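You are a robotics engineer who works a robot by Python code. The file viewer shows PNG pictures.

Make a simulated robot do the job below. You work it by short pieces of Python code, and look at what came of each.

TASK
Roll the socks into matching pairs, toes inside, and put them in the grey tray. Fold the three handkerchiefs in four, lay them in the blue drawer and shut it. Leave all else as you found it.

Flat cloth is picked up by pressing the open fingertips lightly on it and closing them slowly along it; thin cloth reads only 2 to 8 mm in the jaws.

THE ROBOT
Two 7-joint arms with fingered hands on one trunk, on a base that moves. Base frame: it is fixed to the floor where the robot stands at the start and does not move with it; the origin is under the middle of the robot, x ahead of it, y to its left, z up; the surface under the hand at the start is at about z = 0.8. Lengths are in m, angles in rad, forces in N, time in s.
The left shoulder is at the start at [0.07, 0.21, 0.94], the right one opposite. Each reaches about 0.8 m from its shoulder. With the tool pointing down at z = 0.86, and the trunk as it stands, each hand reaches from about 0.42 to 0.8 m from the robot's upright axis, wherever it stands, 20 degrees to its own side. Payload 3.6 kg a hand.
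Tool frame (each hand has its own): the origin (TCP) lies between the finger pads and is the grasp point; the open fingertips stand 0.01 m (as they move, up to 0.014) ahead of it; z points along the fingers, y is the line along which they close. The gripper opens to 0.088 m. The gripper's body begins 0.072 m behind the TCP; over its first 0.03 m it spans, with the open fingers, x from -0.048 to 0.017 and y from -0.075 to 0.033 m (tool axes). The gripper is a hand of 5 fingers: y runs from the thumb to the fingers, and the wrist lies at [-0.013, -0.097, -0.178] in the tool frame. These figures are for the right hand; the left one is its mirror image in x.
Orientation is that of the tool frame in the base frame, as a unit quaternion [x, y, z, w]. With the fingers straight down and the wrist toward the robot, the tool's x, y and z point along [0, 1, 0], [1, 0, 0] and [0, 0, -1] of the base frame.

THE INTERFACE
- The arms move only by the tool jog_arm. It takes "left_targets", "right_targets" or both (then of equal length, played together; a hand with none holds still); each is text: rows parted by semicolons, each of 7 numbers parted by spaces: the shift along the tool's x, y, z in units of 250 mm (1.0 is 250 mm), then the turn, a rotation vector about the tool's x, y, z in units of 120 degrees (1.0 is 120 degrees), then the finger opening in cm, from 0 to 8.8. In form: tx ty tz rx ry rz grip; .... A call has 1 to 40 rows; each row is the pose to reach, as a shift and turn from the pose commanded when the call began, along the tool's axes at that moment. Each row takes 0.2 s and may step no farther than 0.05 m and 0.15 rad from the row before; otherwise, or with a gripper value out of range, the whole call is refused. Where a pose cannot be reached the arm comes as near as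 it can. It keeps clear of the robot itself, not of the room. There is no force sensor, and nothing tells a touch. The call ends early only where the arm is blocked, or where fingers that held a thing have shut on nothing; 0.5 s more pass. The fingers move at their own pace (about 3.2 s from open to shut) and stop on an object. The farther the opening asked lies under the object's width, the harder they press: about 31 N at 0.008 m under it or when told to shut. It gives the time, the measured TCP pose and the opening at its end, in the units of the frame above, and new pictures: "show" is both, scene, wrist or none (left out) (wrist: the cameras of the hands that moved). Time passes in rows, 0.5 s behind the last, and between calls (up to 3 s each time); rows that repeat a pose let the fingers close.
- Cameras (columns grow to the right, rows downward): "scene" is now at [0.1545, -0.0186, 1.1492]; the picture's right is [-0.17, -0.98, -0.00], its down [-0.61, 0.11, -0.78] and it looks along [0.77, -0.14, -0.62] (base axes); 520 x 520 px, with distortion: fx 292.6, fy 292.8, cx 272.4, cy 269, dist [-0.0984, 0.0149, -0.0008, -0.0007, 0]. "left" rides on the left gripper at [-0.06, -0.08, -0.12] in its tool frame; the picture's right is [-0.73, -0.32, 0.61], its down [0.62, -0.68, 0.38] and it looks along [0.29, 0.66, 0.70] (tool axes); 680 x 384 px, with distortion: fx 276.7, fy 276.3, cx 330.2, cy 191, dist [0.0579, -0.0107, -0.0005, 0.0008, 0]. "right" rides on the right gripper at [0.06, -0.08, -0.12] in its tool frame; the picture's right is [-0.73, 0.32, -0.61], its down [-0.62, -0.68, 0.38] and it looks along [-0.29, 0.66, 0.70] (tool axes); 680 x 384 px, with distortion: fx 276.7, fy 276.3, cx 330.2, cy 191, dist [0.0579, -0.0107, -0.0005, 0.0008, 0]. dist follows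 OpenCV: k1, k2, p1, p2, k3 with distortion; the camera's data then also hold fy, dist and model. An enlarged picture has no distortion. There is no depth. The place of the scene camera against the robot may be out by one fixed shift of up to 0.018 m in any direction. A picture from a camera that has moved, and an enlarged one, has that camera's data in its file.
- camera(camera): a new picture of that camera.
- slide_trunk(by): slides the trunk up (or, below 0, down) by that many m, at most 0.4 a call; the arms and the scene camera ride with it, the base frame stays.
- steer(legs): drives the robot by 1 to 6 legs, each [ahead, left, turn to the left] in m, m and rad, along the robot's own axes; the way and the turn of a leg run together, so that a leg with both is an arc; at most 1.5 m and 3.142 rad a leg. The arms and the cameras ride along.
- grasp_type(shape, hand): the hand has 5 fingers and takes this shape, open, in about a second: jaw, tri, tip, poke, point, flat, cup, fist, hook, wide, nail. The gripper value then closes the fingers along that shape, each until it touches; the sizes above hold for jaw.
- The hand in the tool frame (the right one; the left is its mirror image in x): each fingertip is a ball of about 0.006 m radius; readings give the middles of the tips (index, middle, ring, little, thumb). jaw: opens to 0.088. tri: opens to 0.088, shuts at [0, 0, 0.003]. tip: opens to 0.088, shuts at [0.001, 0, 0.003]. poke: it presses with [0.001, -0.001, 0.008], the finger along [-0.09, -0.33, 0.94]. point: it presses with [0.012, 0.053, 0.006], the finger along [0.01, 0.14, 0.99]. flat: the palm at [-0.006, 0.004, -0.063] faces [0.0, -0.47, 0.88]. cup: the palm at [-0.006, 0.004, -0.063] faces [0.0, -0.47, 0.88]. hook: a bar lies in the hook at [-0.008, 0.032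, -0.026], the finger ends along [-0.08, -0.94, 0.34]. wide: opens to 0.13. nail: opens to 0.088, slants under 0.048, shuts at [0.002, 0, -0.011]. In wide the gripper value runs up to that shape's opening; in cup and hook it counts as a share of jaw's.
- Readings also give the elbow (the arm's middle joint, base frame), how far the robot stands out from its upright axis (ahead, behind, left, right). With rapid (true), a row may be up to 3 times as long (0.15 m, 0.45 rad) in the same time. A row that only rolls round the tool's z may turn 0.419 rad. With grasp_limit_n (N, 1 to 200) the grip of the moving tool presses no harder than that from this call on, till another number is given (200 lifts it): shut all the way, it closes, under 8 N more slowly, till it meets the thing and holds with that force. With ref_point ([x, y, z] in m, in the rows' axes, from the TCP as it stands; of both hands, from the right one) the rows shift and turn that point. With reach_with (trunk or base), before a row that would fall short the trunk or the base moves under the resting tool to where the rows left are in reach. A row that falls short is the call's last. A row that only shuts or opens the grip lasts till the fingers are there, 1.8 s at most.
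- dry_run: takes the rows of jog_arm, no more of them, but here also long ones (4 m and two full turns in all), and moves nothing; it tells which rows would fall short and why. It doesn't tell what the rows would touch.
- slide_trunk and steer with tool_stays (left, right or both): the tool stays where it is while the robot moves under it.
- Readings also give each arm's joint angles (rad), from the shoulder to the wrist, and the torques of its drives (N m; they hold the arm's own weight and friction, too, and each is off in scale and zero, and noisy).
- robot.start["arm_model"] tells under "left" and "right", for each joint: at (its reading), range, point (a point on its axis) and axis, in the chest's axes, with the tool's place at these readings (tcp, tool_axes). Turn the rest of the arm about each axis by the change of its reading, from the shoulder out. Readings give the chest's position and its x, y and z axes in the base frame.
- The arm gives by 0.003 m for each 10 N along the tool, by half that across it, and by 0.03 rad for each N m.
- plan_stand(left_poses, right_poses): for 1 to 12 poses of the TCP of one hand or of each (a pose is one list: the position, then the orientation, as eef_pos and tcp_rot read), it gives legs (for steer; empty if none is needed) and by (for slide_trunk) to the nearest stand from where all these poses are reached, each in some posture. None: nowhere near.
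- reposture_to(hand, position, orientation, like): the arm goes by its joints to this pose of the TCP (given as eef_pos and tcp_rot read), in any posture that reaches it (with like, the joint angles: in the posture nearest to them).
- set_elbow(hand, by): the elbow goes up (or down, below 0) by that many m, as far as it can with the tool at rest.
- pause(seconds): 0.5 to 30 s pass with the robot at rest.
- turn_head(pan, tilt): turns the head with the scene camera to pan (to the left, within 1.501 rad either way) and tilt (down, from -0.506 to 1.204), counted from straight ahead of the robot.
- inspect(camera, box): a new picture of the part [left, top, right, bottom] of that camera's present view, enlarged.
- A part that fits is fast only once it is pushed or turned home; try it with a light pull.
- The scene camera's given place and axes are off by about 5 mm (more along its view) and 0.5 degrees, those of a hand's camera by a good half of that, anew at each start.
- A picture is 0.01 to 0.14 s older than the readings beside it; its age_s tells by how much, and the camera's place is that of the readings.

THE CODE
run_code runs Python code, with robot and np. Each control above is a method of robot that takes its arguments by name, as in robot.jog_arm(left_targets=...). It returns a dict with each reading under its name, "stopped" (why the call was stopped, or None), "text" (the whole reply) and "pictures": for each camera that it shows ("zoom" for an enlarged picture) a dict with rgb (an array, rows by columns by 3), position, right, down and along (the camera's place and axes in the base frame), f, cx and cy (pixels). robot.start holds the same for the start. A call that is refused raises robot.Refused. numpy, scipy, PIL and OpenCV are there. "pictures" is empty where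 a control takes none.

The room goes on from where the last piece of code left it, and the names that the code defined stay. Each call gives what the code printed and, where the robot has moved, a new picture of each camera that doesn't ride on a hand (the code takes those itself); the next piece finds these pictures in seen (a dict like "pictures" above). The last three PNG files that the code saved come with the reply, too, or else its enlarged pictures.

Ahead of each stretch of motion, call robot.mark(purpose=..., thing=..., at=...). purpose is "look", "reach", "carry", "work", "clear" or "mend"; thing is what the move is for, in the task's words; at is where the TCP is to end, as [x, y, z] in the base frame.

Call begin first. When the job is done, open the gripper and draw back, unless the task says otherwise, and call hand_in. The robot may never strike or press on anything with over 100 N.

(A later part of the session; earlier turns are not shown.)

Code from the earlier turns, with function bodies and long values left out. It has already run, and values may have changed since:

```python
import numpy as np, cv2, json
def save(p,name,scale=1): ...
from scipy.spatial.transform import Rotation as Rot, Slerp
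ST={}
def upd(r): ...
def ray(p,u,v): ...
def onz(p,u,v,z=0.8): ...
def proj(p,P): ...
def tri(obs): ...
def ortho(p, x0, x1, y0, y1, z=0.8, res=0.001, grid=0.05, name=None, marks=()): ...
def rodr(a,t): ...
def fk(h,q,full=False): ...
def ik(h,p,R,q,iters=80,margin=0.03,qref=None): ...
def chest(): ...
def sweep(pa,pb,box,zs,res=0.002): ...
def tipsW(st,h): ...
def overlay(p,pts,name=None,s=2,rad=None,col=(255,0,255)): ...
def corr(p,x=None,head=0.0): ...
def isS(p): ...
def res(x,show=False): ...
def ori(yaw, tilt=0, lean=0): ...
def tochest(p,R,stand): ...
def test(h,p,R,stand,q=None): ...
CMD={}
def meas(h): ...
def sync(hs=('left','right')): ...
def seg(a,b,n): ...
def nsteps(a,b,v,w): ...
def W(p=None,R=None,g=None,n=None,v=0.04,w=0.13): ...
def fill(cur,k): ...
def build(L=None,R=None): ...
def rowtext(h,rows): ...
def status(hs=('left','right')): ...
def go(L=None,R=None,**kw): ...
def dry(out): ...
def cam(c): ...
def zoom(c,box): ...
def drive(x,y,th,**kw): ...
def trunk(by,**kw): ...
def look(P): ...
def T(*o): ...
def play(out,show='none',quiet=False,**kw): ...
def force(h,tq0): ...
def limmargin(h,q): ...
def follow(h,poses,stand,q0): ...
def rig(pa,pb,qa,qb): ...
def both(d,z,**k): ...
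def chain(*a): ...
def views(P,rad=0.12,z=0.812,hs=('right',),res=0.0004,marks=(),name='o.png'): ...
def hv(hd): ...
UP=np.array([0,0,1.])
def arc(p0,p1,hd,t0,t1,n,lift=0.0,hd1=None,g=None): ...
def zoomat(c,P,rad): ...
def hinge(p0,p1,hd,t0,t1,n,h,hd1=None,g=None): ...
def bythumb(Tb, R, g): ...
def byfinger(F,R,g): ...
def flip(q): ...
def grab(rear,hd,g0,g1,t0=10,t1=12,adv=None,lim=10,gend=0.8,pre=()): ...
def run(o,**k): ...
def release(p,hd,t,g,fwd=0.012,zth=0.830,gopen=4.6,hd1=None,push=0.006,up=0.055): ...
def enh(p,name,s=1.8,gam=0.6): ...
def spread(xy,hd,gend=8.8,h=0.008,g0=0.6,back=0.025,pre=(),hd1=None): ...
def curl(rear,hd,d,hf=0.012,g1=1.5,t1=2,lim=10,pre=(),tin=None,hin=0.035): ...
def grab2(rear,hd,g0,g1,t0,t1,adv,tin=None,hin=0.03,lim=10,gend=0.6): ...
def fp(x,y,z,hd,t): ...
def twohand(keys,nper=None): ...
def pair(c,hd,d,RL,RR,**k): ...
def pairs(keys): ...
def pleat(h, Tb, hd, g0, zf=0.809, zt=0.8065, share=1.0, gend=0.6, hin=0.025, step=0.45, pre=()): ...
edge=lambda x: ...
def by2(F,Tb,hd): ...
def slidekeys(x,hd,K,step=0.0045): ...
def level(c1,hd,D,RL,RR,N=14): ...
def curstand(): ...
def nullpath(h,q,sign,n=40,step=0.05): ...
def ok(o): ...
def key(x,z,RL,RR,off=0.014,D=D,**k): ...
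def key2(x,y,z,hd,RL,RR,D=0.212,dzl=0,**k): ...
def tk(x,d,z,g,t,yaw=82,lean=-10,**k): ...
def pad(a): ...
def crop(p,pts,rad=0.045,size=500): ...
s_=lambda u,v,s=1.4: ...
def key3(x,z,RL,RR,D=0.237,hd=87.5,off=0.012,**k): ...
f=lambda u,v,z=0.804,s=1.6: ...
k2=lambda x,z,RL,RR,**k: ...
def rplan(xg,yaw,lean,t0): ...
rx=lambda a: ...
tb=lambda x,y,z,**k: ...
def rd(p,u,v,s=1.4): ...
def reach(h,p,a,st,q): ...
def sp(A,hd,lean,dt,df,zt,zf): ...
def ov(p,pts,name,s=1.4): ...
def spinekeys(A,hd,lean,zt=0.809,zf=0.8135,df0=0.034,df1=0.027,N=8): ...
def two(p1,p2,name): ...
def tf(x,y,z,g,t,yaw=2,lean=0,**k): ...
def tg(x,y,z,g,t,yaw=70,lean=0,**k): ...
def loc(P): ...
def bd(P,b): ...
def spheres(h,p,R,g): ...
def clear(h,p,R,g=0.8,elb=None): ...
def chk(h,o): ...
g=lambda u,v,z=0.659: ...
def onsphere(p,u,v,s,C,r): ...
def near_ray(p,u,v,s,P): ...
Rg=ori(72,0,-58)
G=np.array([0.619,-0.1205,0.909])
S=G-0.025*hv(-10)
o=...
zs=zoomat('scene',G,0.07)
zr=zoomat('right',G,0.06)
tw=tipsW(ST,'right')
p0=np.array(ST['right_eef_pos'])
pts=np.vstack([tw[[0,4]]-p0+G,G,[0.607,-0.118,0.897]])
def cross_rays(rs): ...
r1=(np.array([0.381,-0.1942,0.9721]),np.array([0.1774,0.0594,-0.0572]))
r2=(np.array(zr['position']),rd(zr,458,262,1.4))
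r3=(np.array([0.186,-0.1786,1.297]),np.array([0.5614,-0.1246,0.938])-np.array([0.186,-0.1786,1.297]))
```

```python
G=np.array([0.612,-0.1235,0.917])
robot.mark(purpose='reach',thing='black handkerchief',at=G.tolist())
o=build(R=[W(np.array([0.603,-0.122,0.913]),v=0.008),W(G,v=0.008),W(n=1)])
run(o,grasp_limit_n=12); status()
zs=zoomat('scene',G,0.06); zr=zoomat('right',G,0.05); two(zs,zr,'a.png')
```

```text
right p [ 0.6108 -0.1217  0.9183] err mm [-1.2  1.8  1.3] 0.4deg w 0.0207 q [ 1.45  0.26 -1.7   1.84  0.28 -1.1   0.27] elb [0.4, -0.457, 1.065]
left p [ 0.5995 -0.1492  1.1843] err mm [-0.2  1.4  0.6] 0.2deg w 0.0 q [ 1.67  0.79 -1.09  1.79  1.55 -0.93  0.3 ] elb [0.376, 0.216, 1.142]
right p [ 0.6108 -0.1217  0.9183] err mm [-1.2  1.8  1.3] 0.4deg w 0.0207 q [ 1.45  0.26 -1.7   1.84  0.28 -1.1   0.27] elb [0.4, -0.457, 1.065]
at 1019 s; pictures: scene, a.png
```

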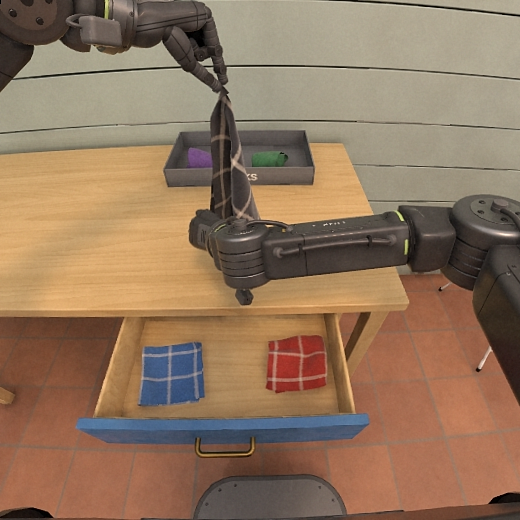

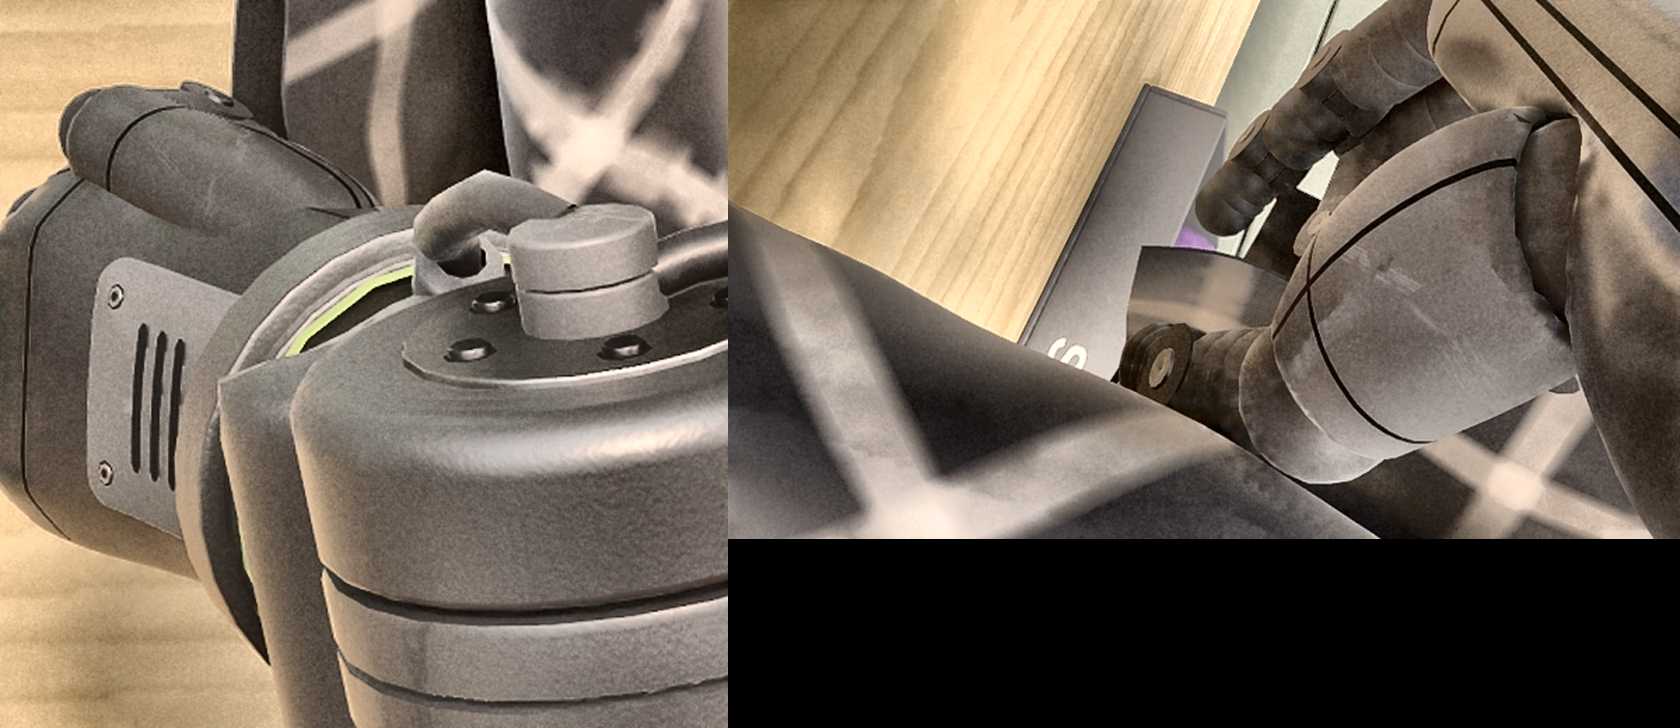

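```python
r4=(np.array(zr['position']),rd(zr,1141-728,246,1.4))
for c in [(r2,r4),(r3,r4),(r1,r4),(r1,r2,r3,r4)]: print(cross_rays(c))
print(tipsW(ST,'right')[[0,4]])
```

```text
(array([ 0.6191, -0.1205,  0.9036]), [np.float64(1.2), np.float64(1.2)])
(array([ 0.5952, -0.1232,  0.9069]), [np.float64(3.5), np.float64(3.5)])
(array([ 0.5606, -0.1343,  0.914 ]), [np.float64(0.4), np.float64(0.4)])
(array([ 0.5949, -0.1233,  0.906 ]), [np.float64(2.7), np.float64(1.1), np.float64(3.5), np.float64(3.8)])
[[ 0.6182 -0.1072  0.9158]
 [ 0.6085 -0.1389  0.9172]]
at 1019 s; pictures: none, as the robot has not moved
```

```python
G=np.array([0.615,-0.124,0.917])
robot.mark(purpose='reach',thing='black handkerchief',at=G.tolist())
o=build(R=[W(G,g=0,n=2),W(n=3)])
run(o,grasp_limit_n=12); status()
zr=zoomat('right',G,0.04); enh(zr,'a.png',1.4,0.6)
```

```text
right p [ 0.6138 -0.1224  0.9178] err mm [-1.2  1.6  0.8] 0.5deg w 0.0 q [ 1.45  0.26 -1.7   1.83  0.28 -1.09  0.27] elb [0.4, -0.458, 1.065]
left p [ 0.5995 -0.1493  1.1844] err mm [-0.2  1.3  0.7] 0.2deg w 0.0 q [ 1.67  0.79 -1.09  1.79  1.55 -0.93  0.3 ] elb [0.376, 0.216, 1.142]
right p [ 0.6138 -0.1224  0.9178] err mm [-1.2  1.6  0.8] 0.5deg w 0.0 q [ 1.45  0.26 -1.7   1.83  0.28 -1.09  0.27] elb [0.4, -0.458, 1.065]
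at 1021 s; pictures: scene, a.png
```

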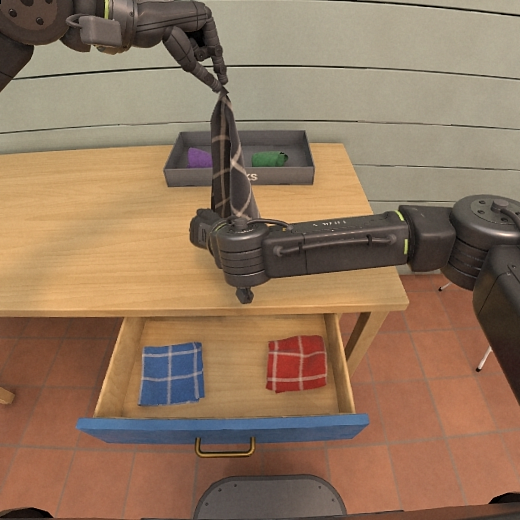

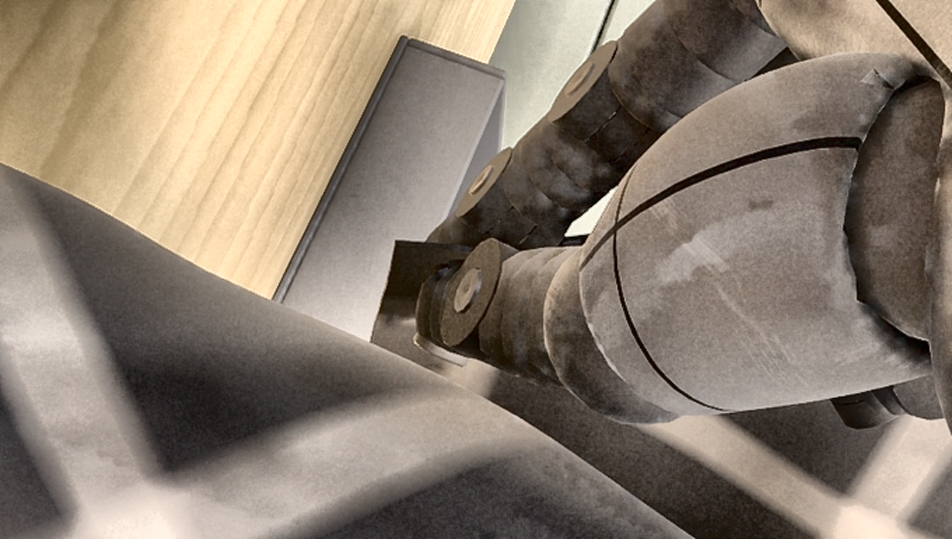

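```python
status()
RL1=ori(-50,30,-10); RR1=ori(15,26,0)
robot.mark(purpose='mend',thing='black handkerchief',at=[0.57,-0.32,1.12])
Lk=[W(np.array([0.60,-0.14,1.18]),v=0.025),W(np.array([0.60,-0.12,1.175]),v=0.025),W(np.array([0.595,-0.10,1.165]),v=0.025),W(np.array([0.585,-0.085,1.145]),RL1,v=0.025),W(np.array([0.575,-0.075,1.125]),RL1,v=0.025)]
Rk=[W(np.array([0.55,-0.118,0.935]),ori(75,0,-52),v=0.025),W(np.array([0.52,-0.17,0.955]),ori(65,8,-40),v=0.025),W(np.array([0.525,-0.245,0.99]),ori(48,16,-25),v=0.025),W(np.array([0.545,-0.30,1.05]),ori(30,22,-10),v=0.025),W(np.array([0.565,-0.315,1.125]),RR1,v=0.025)]
print([round(float(np.linalg.norm(a['p']-b['p'])),3) for a,b in zip(Lk,Rk)])
o=build(L=Lk,R=Rk); print(len(o['left']))
run(o,grasp_limit_n=12); status()
enh(zoomat('scene',[0.57,-0.2,1.0],0.2),'b.png',1.4,0.7)
```

```text
left p [ 0.5995 -0.1493  1.1844] err mm [-0.2  1.3  0.7] 0.2deg w 0.0 q [ 1.67  0.79 -1.09  1.79  1.55 -0.93  0.3 ] elb [0.376, 0.216, 1.142]
right p [ 0.6138 -0.1224  0.9178] err mm [-1.2  1.6  0.8] 0.5deg w 0.0 q [ 1.45  0.26 -1.7   1.83  0.28 -1.09  0.27] elb [0.4, -0.458, 1.065]
[0.251, 0.239, 0.238, 0.238, 0.24]
18
left p [ 0.5745 -0.0744  1.1256] err mm [-0.5  0.6  0.6] 0.2deg w 0.0 q [ 1.44  1.06 -1.    1.93  1.79 -0.84  0.05] elb [0.318, 0.278, 1.099]
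right p [ 0.5645 -0.3137  1.1257] err mm [-0.5  1.3  0.7] 0.4deg w 0.0 q [ 1.71  0.9  -1.23  2.16  1.   -1.25  1.  ] elb [0.297, -0.622, 1.145]
left p [ 0.5745 -0.0744  1.1256] err mm [-0.5  0.6  0.6] 0.2deg w 0.0 q [ 1.44  1.06 -1.    1.93  1.79 -0.84  0.05] elb [0.318, 0.278, 1.099]
right p [ 0.5645 -0.3137  1.1257] err mm [-0.5  1.3  0.7] 0.4deg w 0.0 q [ 1.71  0.9  -1.23  2.16  1.   -1.25  1.  ] elb [0.297, -0.622, 1.145]
at 1025 s; pictures: scene, b.png
```

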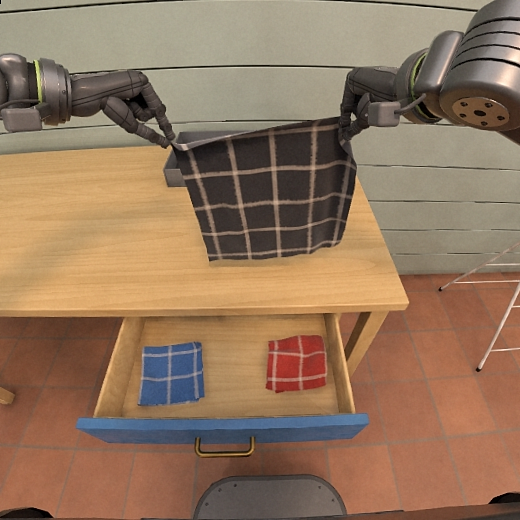

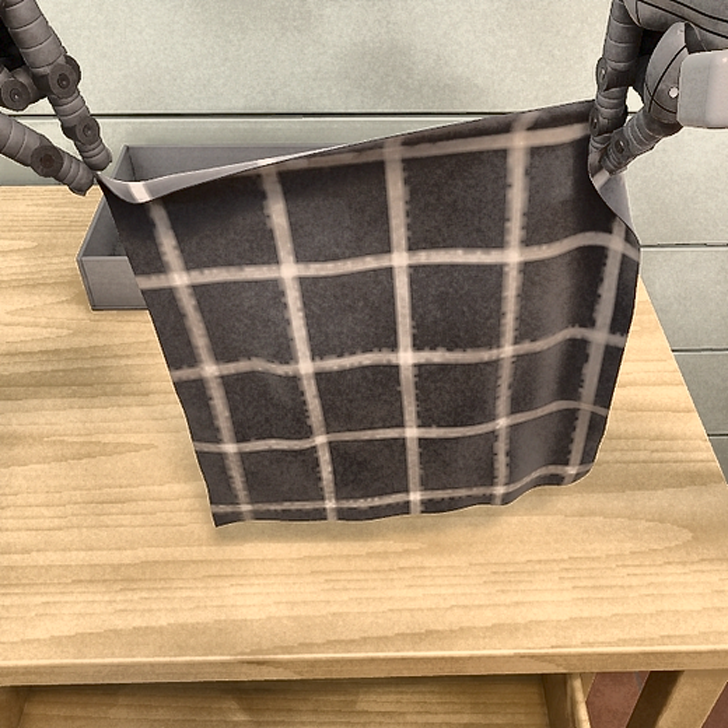

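```python
PR=np.array(ST['right_eef_pos']); PL=np.array(ST['left_eef_pos'])
a=zoomat('scene',PR+[0,0.01,0],0.07); b=zoomat('right',PR,0.08); two(a,b,'a.png')
c=zoomat('scene',PL+[0,-0.02,-0.01],0.06); d=cam('left'); two(c,d,'b.png')
enh(zoomat('left',PR,0.07),'c.png',1.4,0.6)
```

```text
at 1027 s; pictures: a.png, b.png, c.png
```

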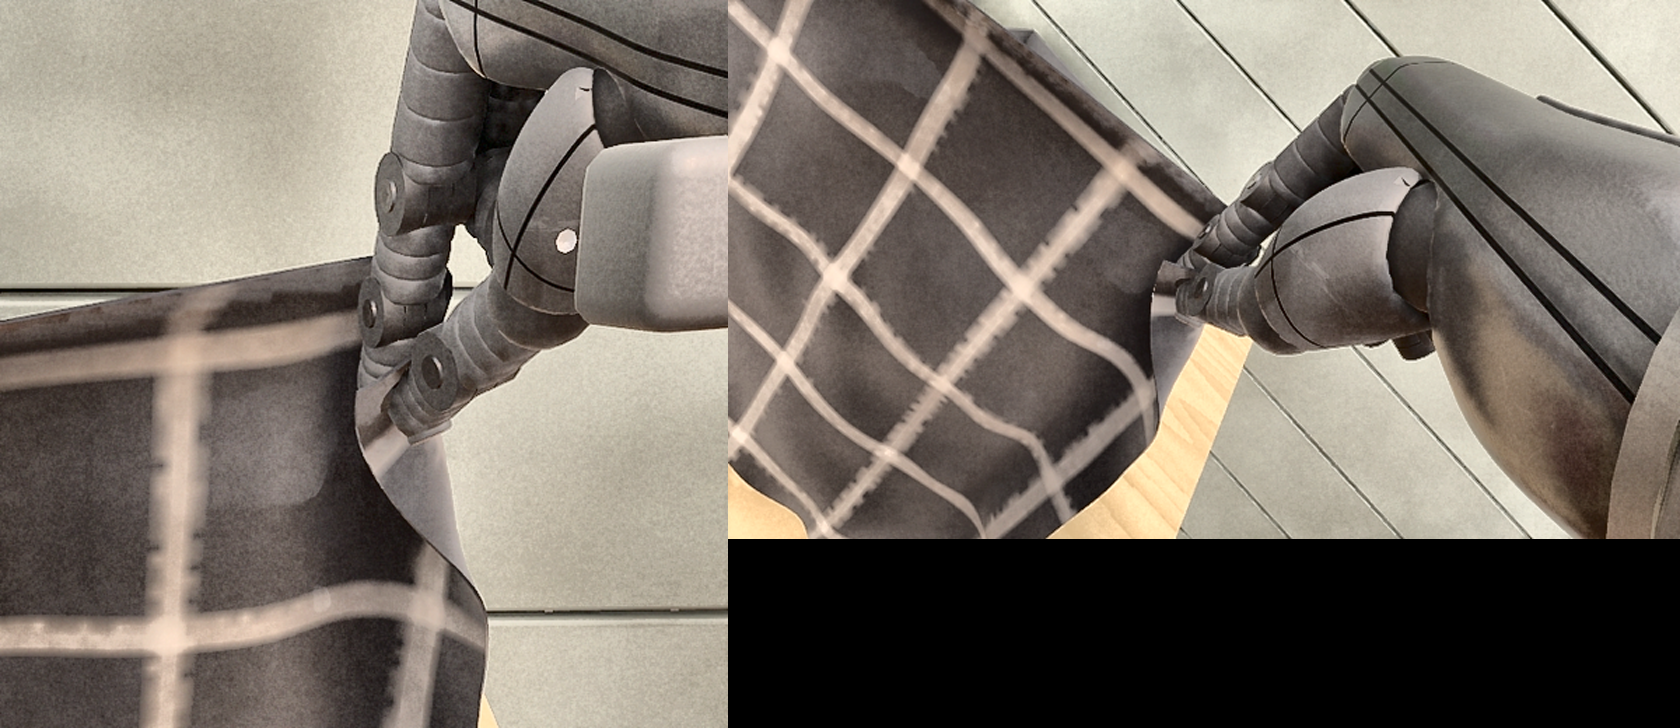

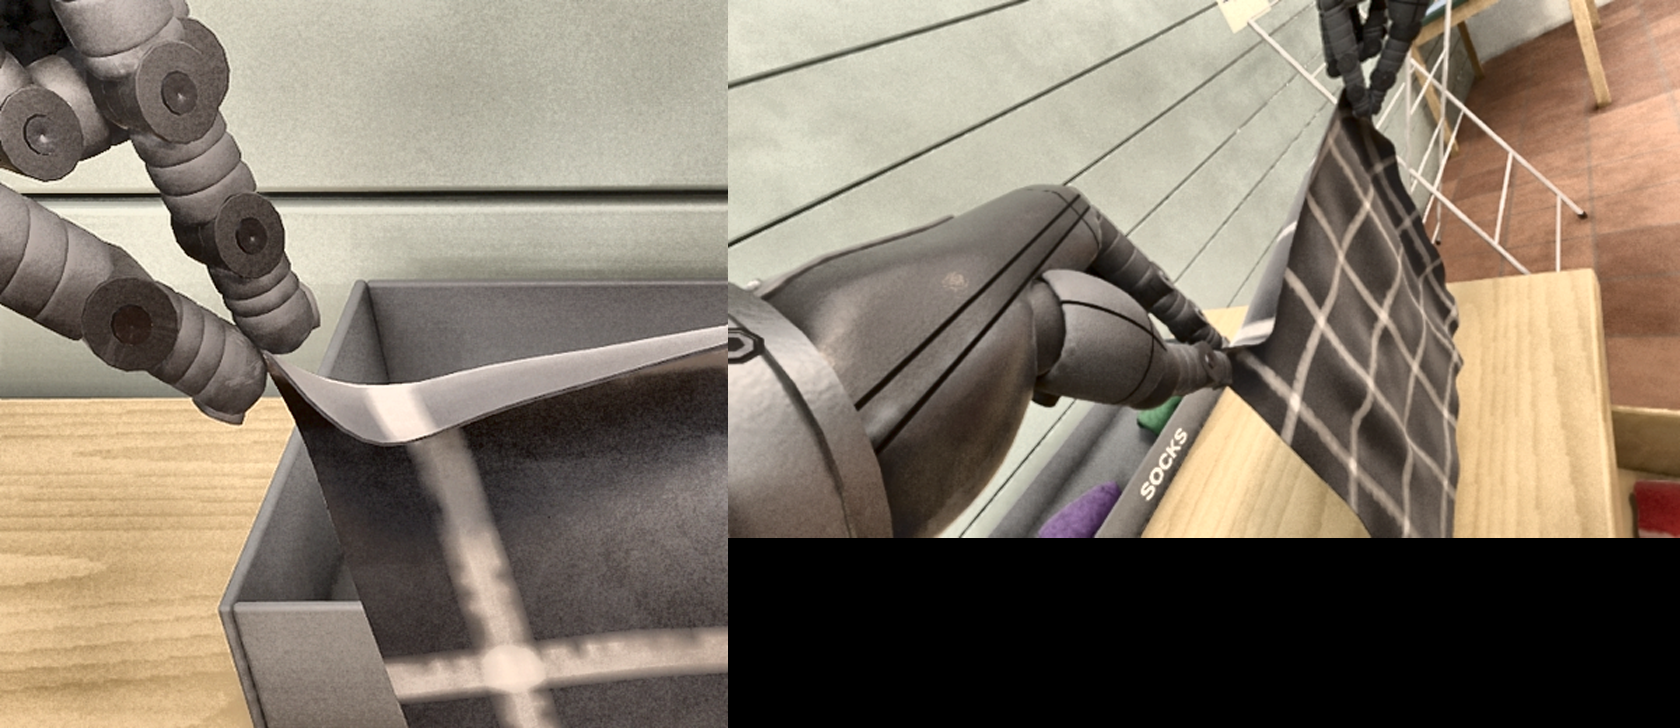

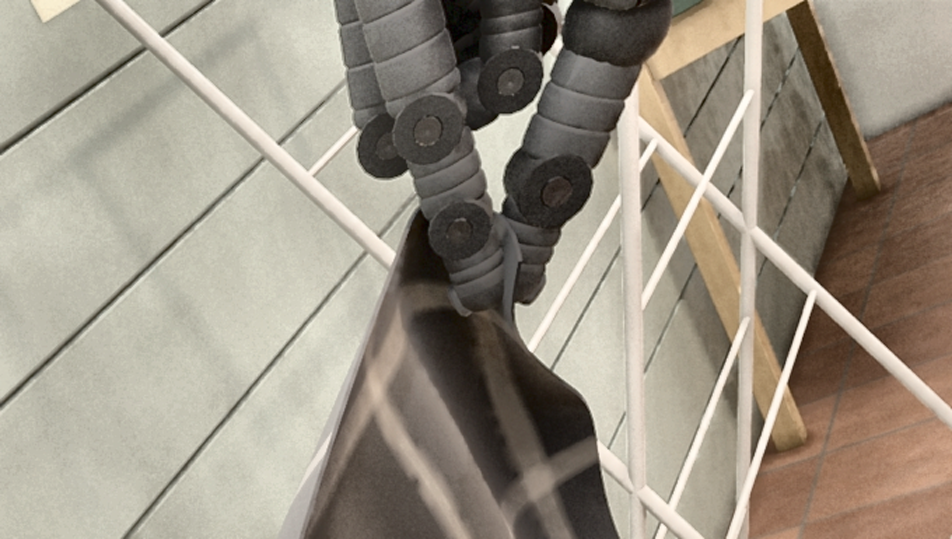

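```python
status()
stand=(0.05,-0.29,-0.068,1.1112)
q0=np.array([1.71,0.9,-1.23,2.16,1.0,-1.25,1.0])
path=[(0.55,1.125),(0.53,1.098),(0.518,1.074),(0.52,1.058),(0.538,1.036),(0.622,0.975),(0.70,0.92),(0.665,0.908),(0.622,0.888),(0.585,0.858),(0.565,0.836),(0.557,0.825)]
for yaw,tilt,lean in [(80,15,-20),(100,10,-25),(100,20,-10),(120,10,-25),(120,0,-35)]:
    Rr=ori(yaw,tilt,lean); p0=np.array([0.565,-0.432,1.125]); sl=Slerp([0,1],Rot.from_matrix([CMD['right'][1],Rr]))
    poses=[(p0,sl(s).as_matrix()) for s in np.linspace(0.1,1,8)]+[(np.array([x,edge(x)-0.015,z]),Rr) for x,z in path]
    Q,E=follow('right',poses,stand,q0); print(yaw,tilt,lean,np.round(E[7:],3)); print(np.round(Q[[7,9,14,-1]],2))
print([j['range'] for j in robot.start['arm_model']['right']['joints']] if 'joints' in robot.start['arm_model']['right'] else robot.start['arm_model']['right'].keys())
```

```text
left p [ 0.5745 -0.0744  1.1256] err mm [-0.5  0.6  0.6] 0.2deg w 0.0 q [ 1.44  1.06 -1.    1.93  1.79 -0.84  0.05] elb [0.318, 0.278, 1.099]
right p [ 0.5645 -0.3137  1.1257] err mm [-0.5  1.3  0.7] 0.4deg w 0.0 q [ 1.71  0.9  -1.23  2.16  1.   -1.25  1.  ] elb [0.297, -0.622, 1.145]
80 15 -20 [0. 0. 0. 0. 0. 0. 0. 0. 0. 0. 0. 0. 0.]
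[[ 1.64  0.89 -1.16  1.78  1.9  -1.06 -0.62]
 [ 1.52  1.16 -1.1   1.87  2.05 -1.08 -0.82]
 [ 1.29  0.69 -1.19  1.04  2.07 -1.02 -1.44]
 [ 0.96  1.09 -1.25  1.73  2.   -0.63 -1.34]]
100 10 -25 [0. 0. 0. 0. 0. 0. 0. 0. 0. 0. 0. 0. 0.]
[[ 1.62  0.81 -1.12  1.62  2.08 -1.24 -1.05]
 [ 1.51  1.07 -1.06  1.73  2.18 -1.29 -1.2 ]
 [ 1.35  0.54 -1.17  0.74  2.11 -1.32 -1.86]
 [ 0.98  1.   -1.19  1.6   2.09 -0.92 -1.72]]
100 20 -10 [0.    0.    0.    0.    0.    0.    0.    0.043 0.017 0.    0.    0.    0.   ]
[[ 1.62  0.73 -1.17  1.38  2.34 -1.38 -1.09]
 [ 2.02  0.99 -1.84  1.49  2.74 -1.31 -1.43]
 [ 1.56  0.48 -1.88  0.59  2.83 -1.38 -1.92]
 [ 1.47  0.86 -1.93  1.28  2.78 -1.07 -1.99]]
120 10 -25 [0.    0.009 0.    0.    0.    0.    0.    0.042 0.016 0.    0.    0.    0.   ]
[[ 1.83  0.73 -1.47  1.37  2.49 -1.38 -1.55]
 [ 2.2   0.93 -2.07  1.5   2.81 -1.34 -1.88]
 [ 1.62  0.48 -1.99  0.65  2.83 -1.38 -2.3 ]
 [ 1.59  0.84 -2.07  1.34  2.76 -1.05 -2.35]]
120 0 -35 [0. 0. 0. 0. 0. 0. 0. 0. 0. 0. 0. 0. 0.]
[[ 1.63  0.77 -1.12  1.56  2.13 -1.37 -1.47]
 [ 1.79  1.07 -1.42  1.68  2.36 -1.31 -1.7 ]
 [ 1.5   0.5  -1.57  0.63  2.42 -1.38 -2.36]
 [ 1.32  1.   -1.65  1.56  2.32 -0.9  -2.22]]
dict_keys(['at', 'range', 'point', 'axis', 'slides', 'tcp', 'tool_axes'])
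at 1027 s; pictures: none, as the robot has not moved
```

```python
RR1=ori(95,10,-25); RL1=ori(-50,30,-10)
robot.mark(purpose='carry',thing='black handkerchief',at=[0.55,-0.51,1.12])
o=build(L=[W(np.array([0.562,-0.135,1.12]),RL1,v=0.02,w=0.12)],R=[W(np.array([0.552,-0.375,1.12]),RR1,v=0.02,w=0.12)])
run(o,grasp_limit_n=12)
drive(0.048,-0.29,-0.068); status()
PR=np.array(ST['right_eef_pos']); PL=np.array(ST['left_eef_pos'])
enh(zoomat('scene',(PR+PL)/2-0.14*UP,0.2),'b.png',1.4,0.7); two(zoomat('left',PR,0.07),zoomat('right',PR,0.08),'a.png')
```

```text
left p [ 0.5614 -0.1339  1.1208] err mm [-0.6  1.1  0.8] 0.3deg w 0.0 q [ 1.5   0.96 -1.09  2.    1.58 -0.8   0.3 ] elb [0.345, 0.255, 1.106]
right p [ 0.5518 -0.3751  1.1205] err mm [-0.2 -0.1  0.5] 0.4deg w 0.0 q [ 1.59  0.97 -1.06  1.68  2.1  -1.28 -1.05] elb [0.281, -0.637, 1.123]
stand [0.0526, -0.2913, -0.071] None
left p [ 0.5652 -0.2521  1.1211] err mm [0. 0. 0.] 0.0deg w 0.0 q [ 1.5   0.95 -1.09  2.    1.58 -0.8   0.3 ] elb [0.348, 0.138, 1.1061]
right p [ 0.556  -0.4925  1.1207] err mm [0. 0. 0.] 0.0deg w 0.0 q [ 1.59  0.97 -1.06  1.68  2.1  -1.28 -1.05] elb [0.285, -0.754, 1.123]
at 1032 s; pictures: scene, b.png, a.png
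```

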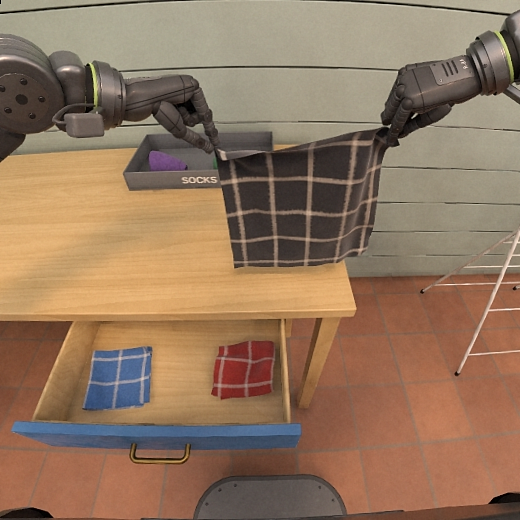

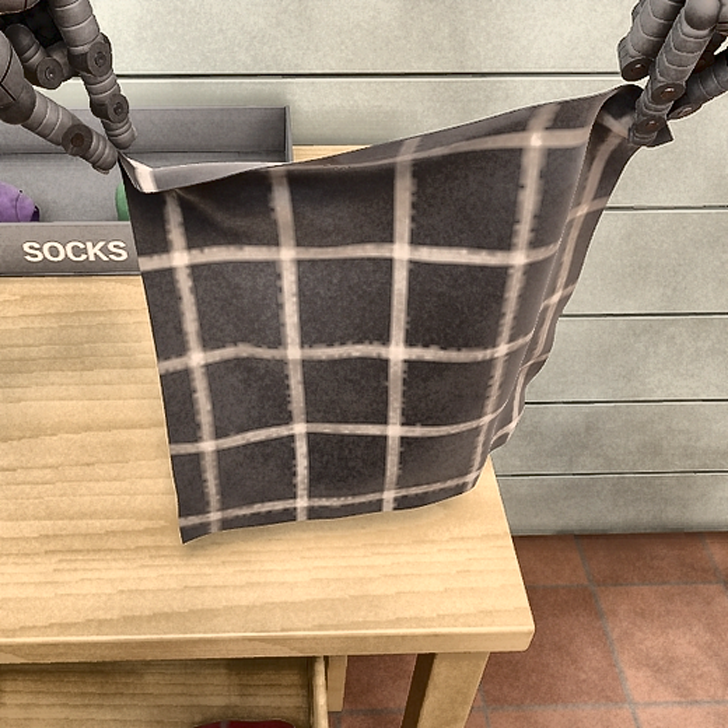

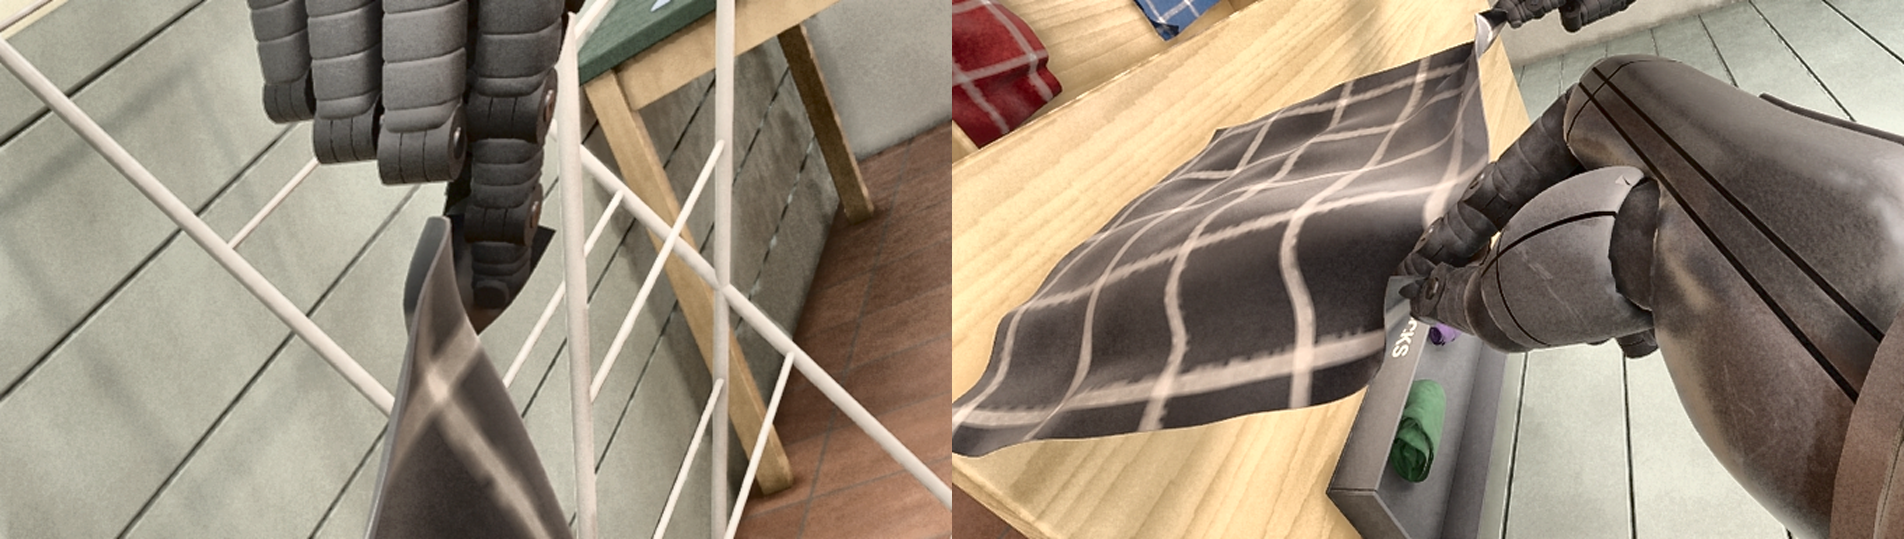

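```python
RR1=ori(45,22,-3)
pR=np.array([0.525,edge(0.53)-0.008,1.103]); pL=pR+0.238*hv(86.5)+0.012*UP
robot.mark(purpose='work',thing='black handkerchief',at=pR.tolist())
o=build(L=[W(pL,RL1,v=0.01,w=0.1),W(n=2)],R=[W(pR,RR1,v=0.01,w=0.1),W(n=2)])
run(o,grasp_limit_n=12); status()
```

```text
left p [ 0.5397 -0.2688  1.1148] err mm [ 0.2  0.9 -0.2] 0.3deg w 0.0 q [ 1.5   0.95 -1.1   2.11  1.47 -0.8   0.46] elb [0.349, 0.137, 1.106]
right p [ 0.5256 -0.506   1.1031] err mm [0.6 1.3 0.1] 0.3deg w 0.0 q [ 1.57  1.25 -1.12  2.08  1.72 -0.93  0.03] elb [0.211, -0.793, 1.118]
left p [ 0.5397 -0.2688  1.1148] err mm [ 0.2  0.9 -0.2] 0.3deg w 0.0 q [ 1.5   0.95 -1.1   2.11  1.47 -0.8   0.46] elb [0.349, 0.137, 1.106]
right p [ 0.5256 -0.506   1.1031] err mm [0.6 1.3 0.1] 0.3deg w 0.0 q [ 1.57  1.25 -1.12  2.08  1.72 -0.93  0.03] elb [0.211, -0.793, 1.118]
at 1034 s; pictures: scene
```

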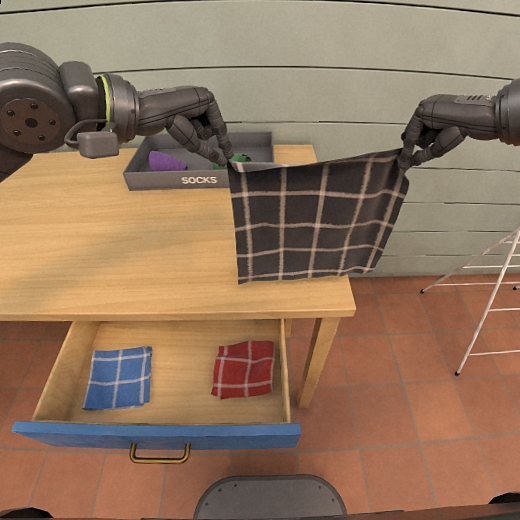

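```python
PR=np.array(ST['right_eef_pos']); PL=np.array(ST['left_eef_pos'])
zs=zoomat('scene',(PR+PL)/2-0.17*UP,0.19); enh(zs,'b.png',1.4,0.7); pl=cam('left'); pr=cam('right'); two(pl,pr,'a.png')
```

```text
at 1035 s; pictures: b.png, a.png
```

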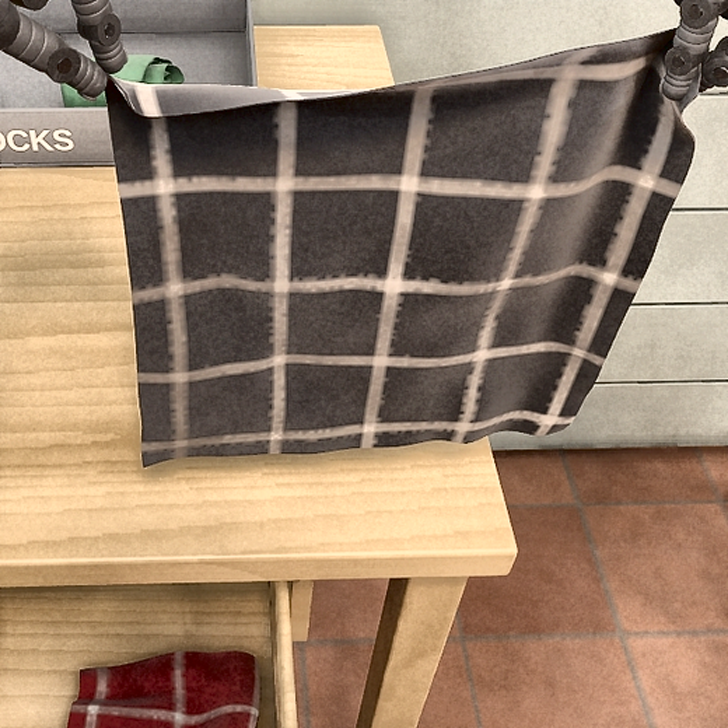

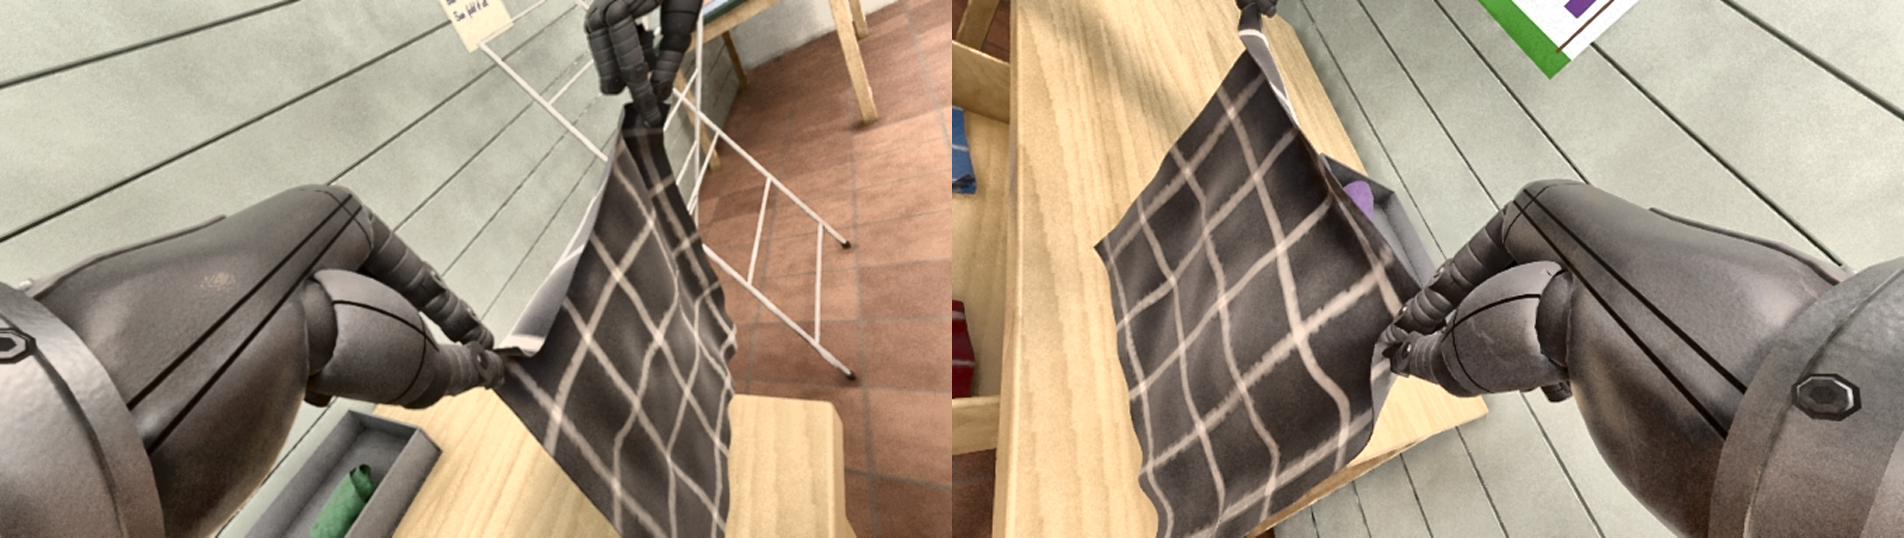

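```python
T((zs,143,466,1.4),(pr,1094-952,246,1.4))
for a,b in [((181,446),(1113,241)),((277,437),(1120,323)),((370,432),(1141,392)),((465,426),(1147,466))]: T((zs,*a,1.4),(pr,b[0]-952,b[1],1.4))
print('mid row')
for a,b in [((178,289),(1188,172)),((281,287),(1207,250)),((393,286),(1221,318)),((503,287),(1245,388)),((609,280),(1274,452))]: T((zs,*a,1.4),(pr,b[0]-952,b[1],1.4))
for x in (0.52,0.53,0.54):
    d=rd(zs,562,432,1.4); o_=np.array(zs['position']); print(o_+d*(x-o_[0])/d[0])
print(edge(0.53))
```

```text
[ 0.5408 -0.2667  0.8553] [2.4 2.4]
[ 0.5356 -0.2889  0.8856] [2.9 2.9]
[ 0.5465 -0.3497  0.8643] [4.5 4.5]
[ 0.5536 -0.4083  0.8569] [3. 3.]
[ 0.5453 -0.4653  0.8659] [3.4 3.4]
mid row
[ 0.5488 -0.2946  0.9865] [1.3 1.3]
[ 0.5618 -0.3503  0.9682] [5. 5.]
[ 0.556  -0.4099  0.9692] [5.3 5.3]
[ 0.5495 -0.4655  0.9747] [1.4 1.4]
[ 0.5367 -0.5113  0.9923] [3.2 3.2]
[ 0.52   -0.5102  0.8891]
[ 0.53   -0.5166  0.8769]
[ 0.54   -0.5231  0.8648]
-0.49926000000000004
at 1035 s; pictures: none, as the robot has not moved
```

```python
def key4(x,z,c,RL,RR,D=0.238,hd=86.5,off=-0.002,a=0.009,b=-0.014,**k):
    c=np.array([c[0],0,c[1]],float); c/=np.linalg.norm(c)
    p=np.array([x,edge(x)-off,z]); return W(p+D*hv(hd)+a*c,RL,**k),W(p+b*c,RR,**k)
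RL1=ori(-50,30,-10); RL2=ori(-38,32,-10); RR2=ori(45,24,-6)
ks=[key4(0.516,1.085,(0,1),RL1,RR1,v=0.008),key4(0.514,1.072,(0,1),RL1,RR1,v=0.008),key4(0.517,1.057,(0,1),RL1,RR1,v=0.008),key4(0.536,1.036,(0.1,1),RL1,RR1,v=0.012),key4(0.62,0.975,(0.4,0.9),RL2,RR2,v=0.018),key4(0.695,0.922,(0.55,0.8),RL2,RR2,v=0.018)]
robot.mark(purpose='work',thing='black handkerchief',at=ks[-1][1]['p'].tolist())
o=pairs(ks); print(len(o['left'])); run(o,grasp_limit_n=12); status()
zs=zoomat('scene',[0.6,-0.4,0.83],0.19); enh(zs,'b.png',1.4,0.7); pl=cam('left'); pr=cam('right'); two(pl,pr,'a.png')
ortho(zs,0.48,0.75,-0.6,-0.2,z=0.804,res=0.0005,name='c.png')
```

```text
24
left p [ 0.7151 -0.2685  0.9297] err mm [0.5 1.4 0.3] 0.2deg w 0.0 q [ 1.25  0.69 -1.34  1.51  1.23 -0.36  0.26] elb [0.389, 0.0741, 1.032]
right p [ 0.6875 -0.5067  0.9104] err mm [ 0.4  0.8 -0.1] 0.3deg w 0.0 q [ 1.26  0.89 -1.33  1.5   1.68 -0.5  -0.46] elb [0.299, -0.737, 1.046]
left p [ 0.7151 -0.2685  0.9297] err mm [0.5 1.4 0.3] 0.2deg w 0.0 q [ 1.25  0.69 -1.34  1.51  1.23 -0.36  0.26] elb [0.389, 0.0741, 1.032]
right p [ 0.6875 -0.5067  0.9104] err mm [ 0.4  0.8 -0.1] 0.3deg w 0.0 q [ 1.26  0.89 -1.33  1.5   1.68 -0.5  -0.46] elb [0.299, -0.737, 1.046]
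at 1040 s; pictures: scene, b.png, a.png, c.png
```

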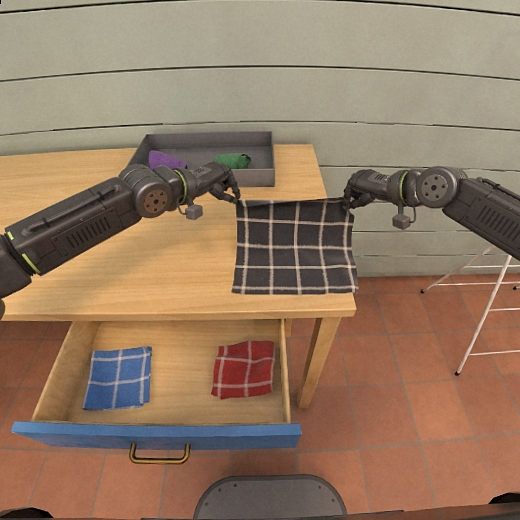

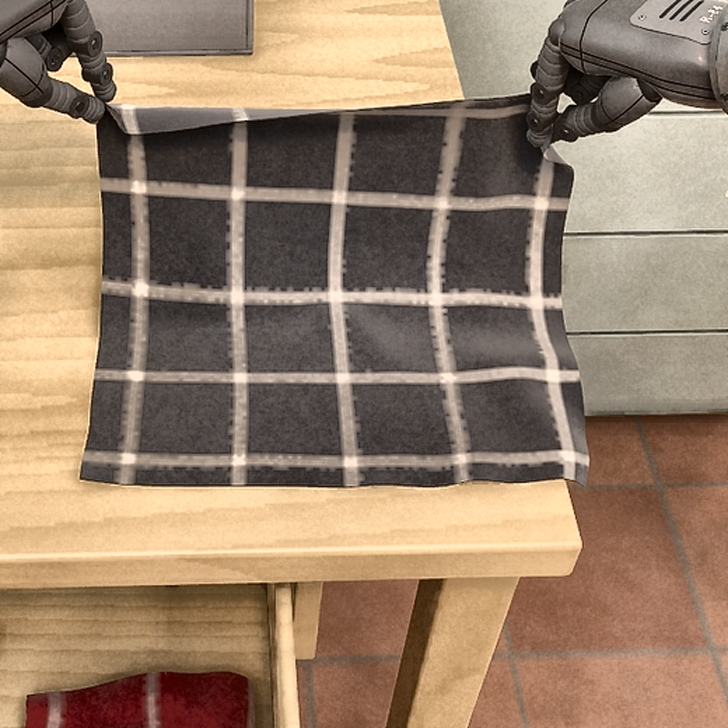

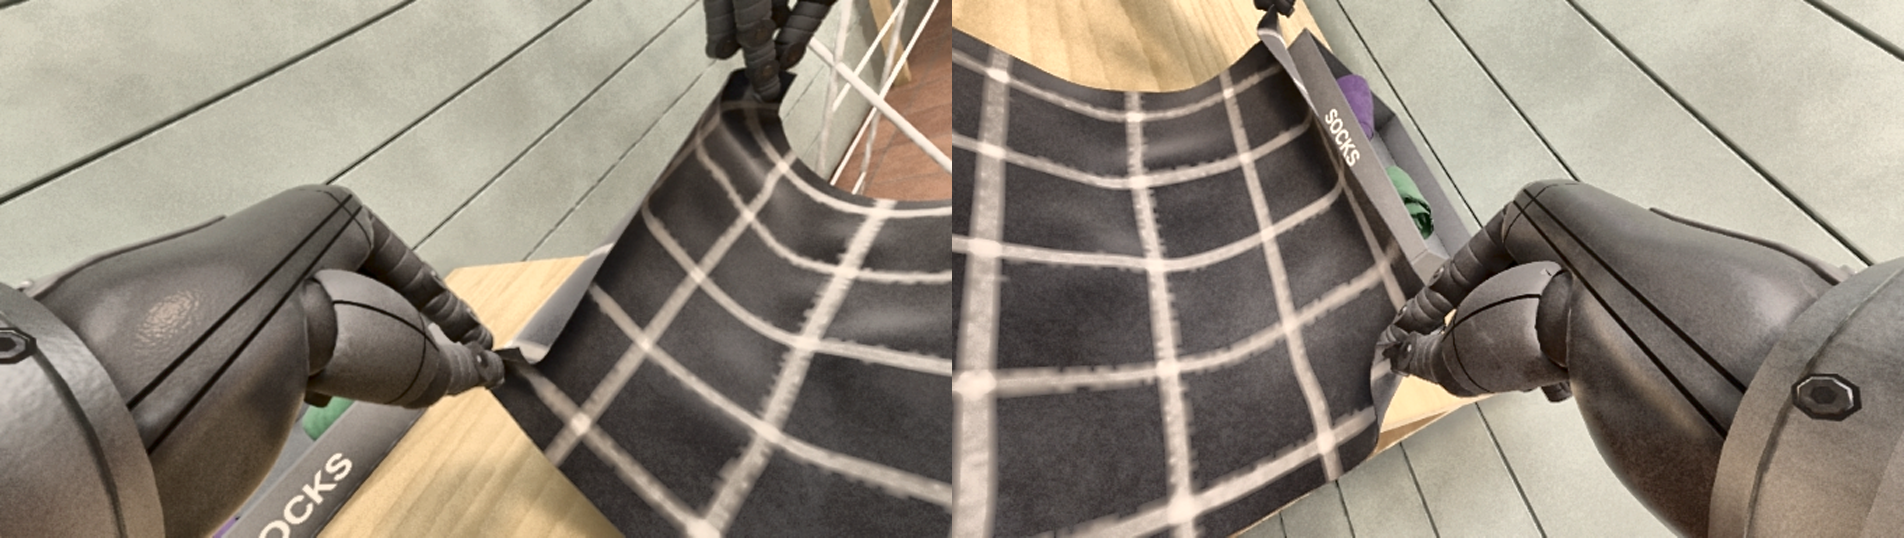

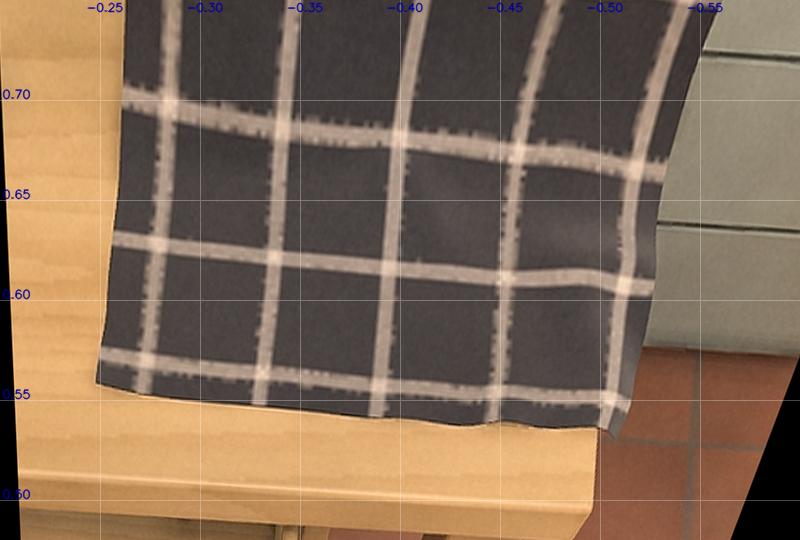

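```python
Lk=[W(np.array(p),R,v=0.016,w=0.11) for p,R in [((0.68,-0.266,0.917),ori(-35,32,-10)),((0.636,-0.262,0.893),ori(-32,34,-11)),((0.598,-0.257,0.861),ori(-29,36,-13)),((0.575,-0.254,0.838),ori(-26,38,-15)),((0.566,-0.253,0.825),ori(-25,38,-15))]]
Rk=[W(np.array(p),R,v=0.016,w=0.11) for p,R in [((0.658,-0.506,0.901),ori(58,20,-10)),((0.619,-0.504,0.882),ori(76,15,-16)),((0.585,-0.501,0.856),ori(94,10,-22)),((0.563,-0.499,0.836),ori(106,7,-26)),((0.553,-0.498,0.825),ori(112,5,-28))]]
print([round(float(np.linalg.norm(a['p']-b['p'])),3) for a,b in zip(Lk,Rk)])
robot.mark(purpose='work',thing='black handkerchief',at=Rk[-1]['p'].tolist())
o=build(L=Lk,R=Rk); print(len(o['left'])); run(o,grasp_limit_n=12); status()
zs=zoomat('scene',[0.6,-0.39,0.81],0.17); enh(zs,'b.png',1.4,0.7); pl=zoomat('left',[0.565,-0.26,0.815],0.08); pr=zoomat('right',[0.555,-0.495,0.815],0.08); two(pl,pr,'a.png')
ortho(zs,0.48,0.75,-0.6,-0.2,z=0.806,res=0.0005,name='c.png')
```

```text
[0.242, 0.243, 0.244, 0.245, 0.245]
16
left p [ 0.567  -0.2529  0.8249] err mm [ 1.   0.1 -0.1] 0.2deg w 0.0 q [ 0.35  0.77 -0.82  2.05  0.01 -0.47  1.  ] elb [0.246, 0.107, 0.891]
right p [ 0.5534 -0.4969  0.8252] err mm [0.4 1.1 0.2] 0.3deg w 0.0 q [ 1.    0.96 -1.18  1.62  2.03 -1.03 -1.82] elb [0.262, -0.751, 1.009]
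left p [ 0.567  -0.2529  0.8249] err mm [ 1.   0.1 -0.1] 0.2deg w 0.0 q [ 0.35  0.77 -0.82  2.05  0.01 -0.47  1.  ] elb [0.246, 0.107, 0.891]
right p [ 0.5534 -0.4969  0.8252] err mm [0.4 1.1 0.2] 0.3deg w 0.0 q [ 1.    0.96 -1.18  1.62  2.03 -1.03 -1.82] elb [0.262, -0.751, 1.009]
at 1045 s; pictures: scene, b.png, a.png, c.png
```

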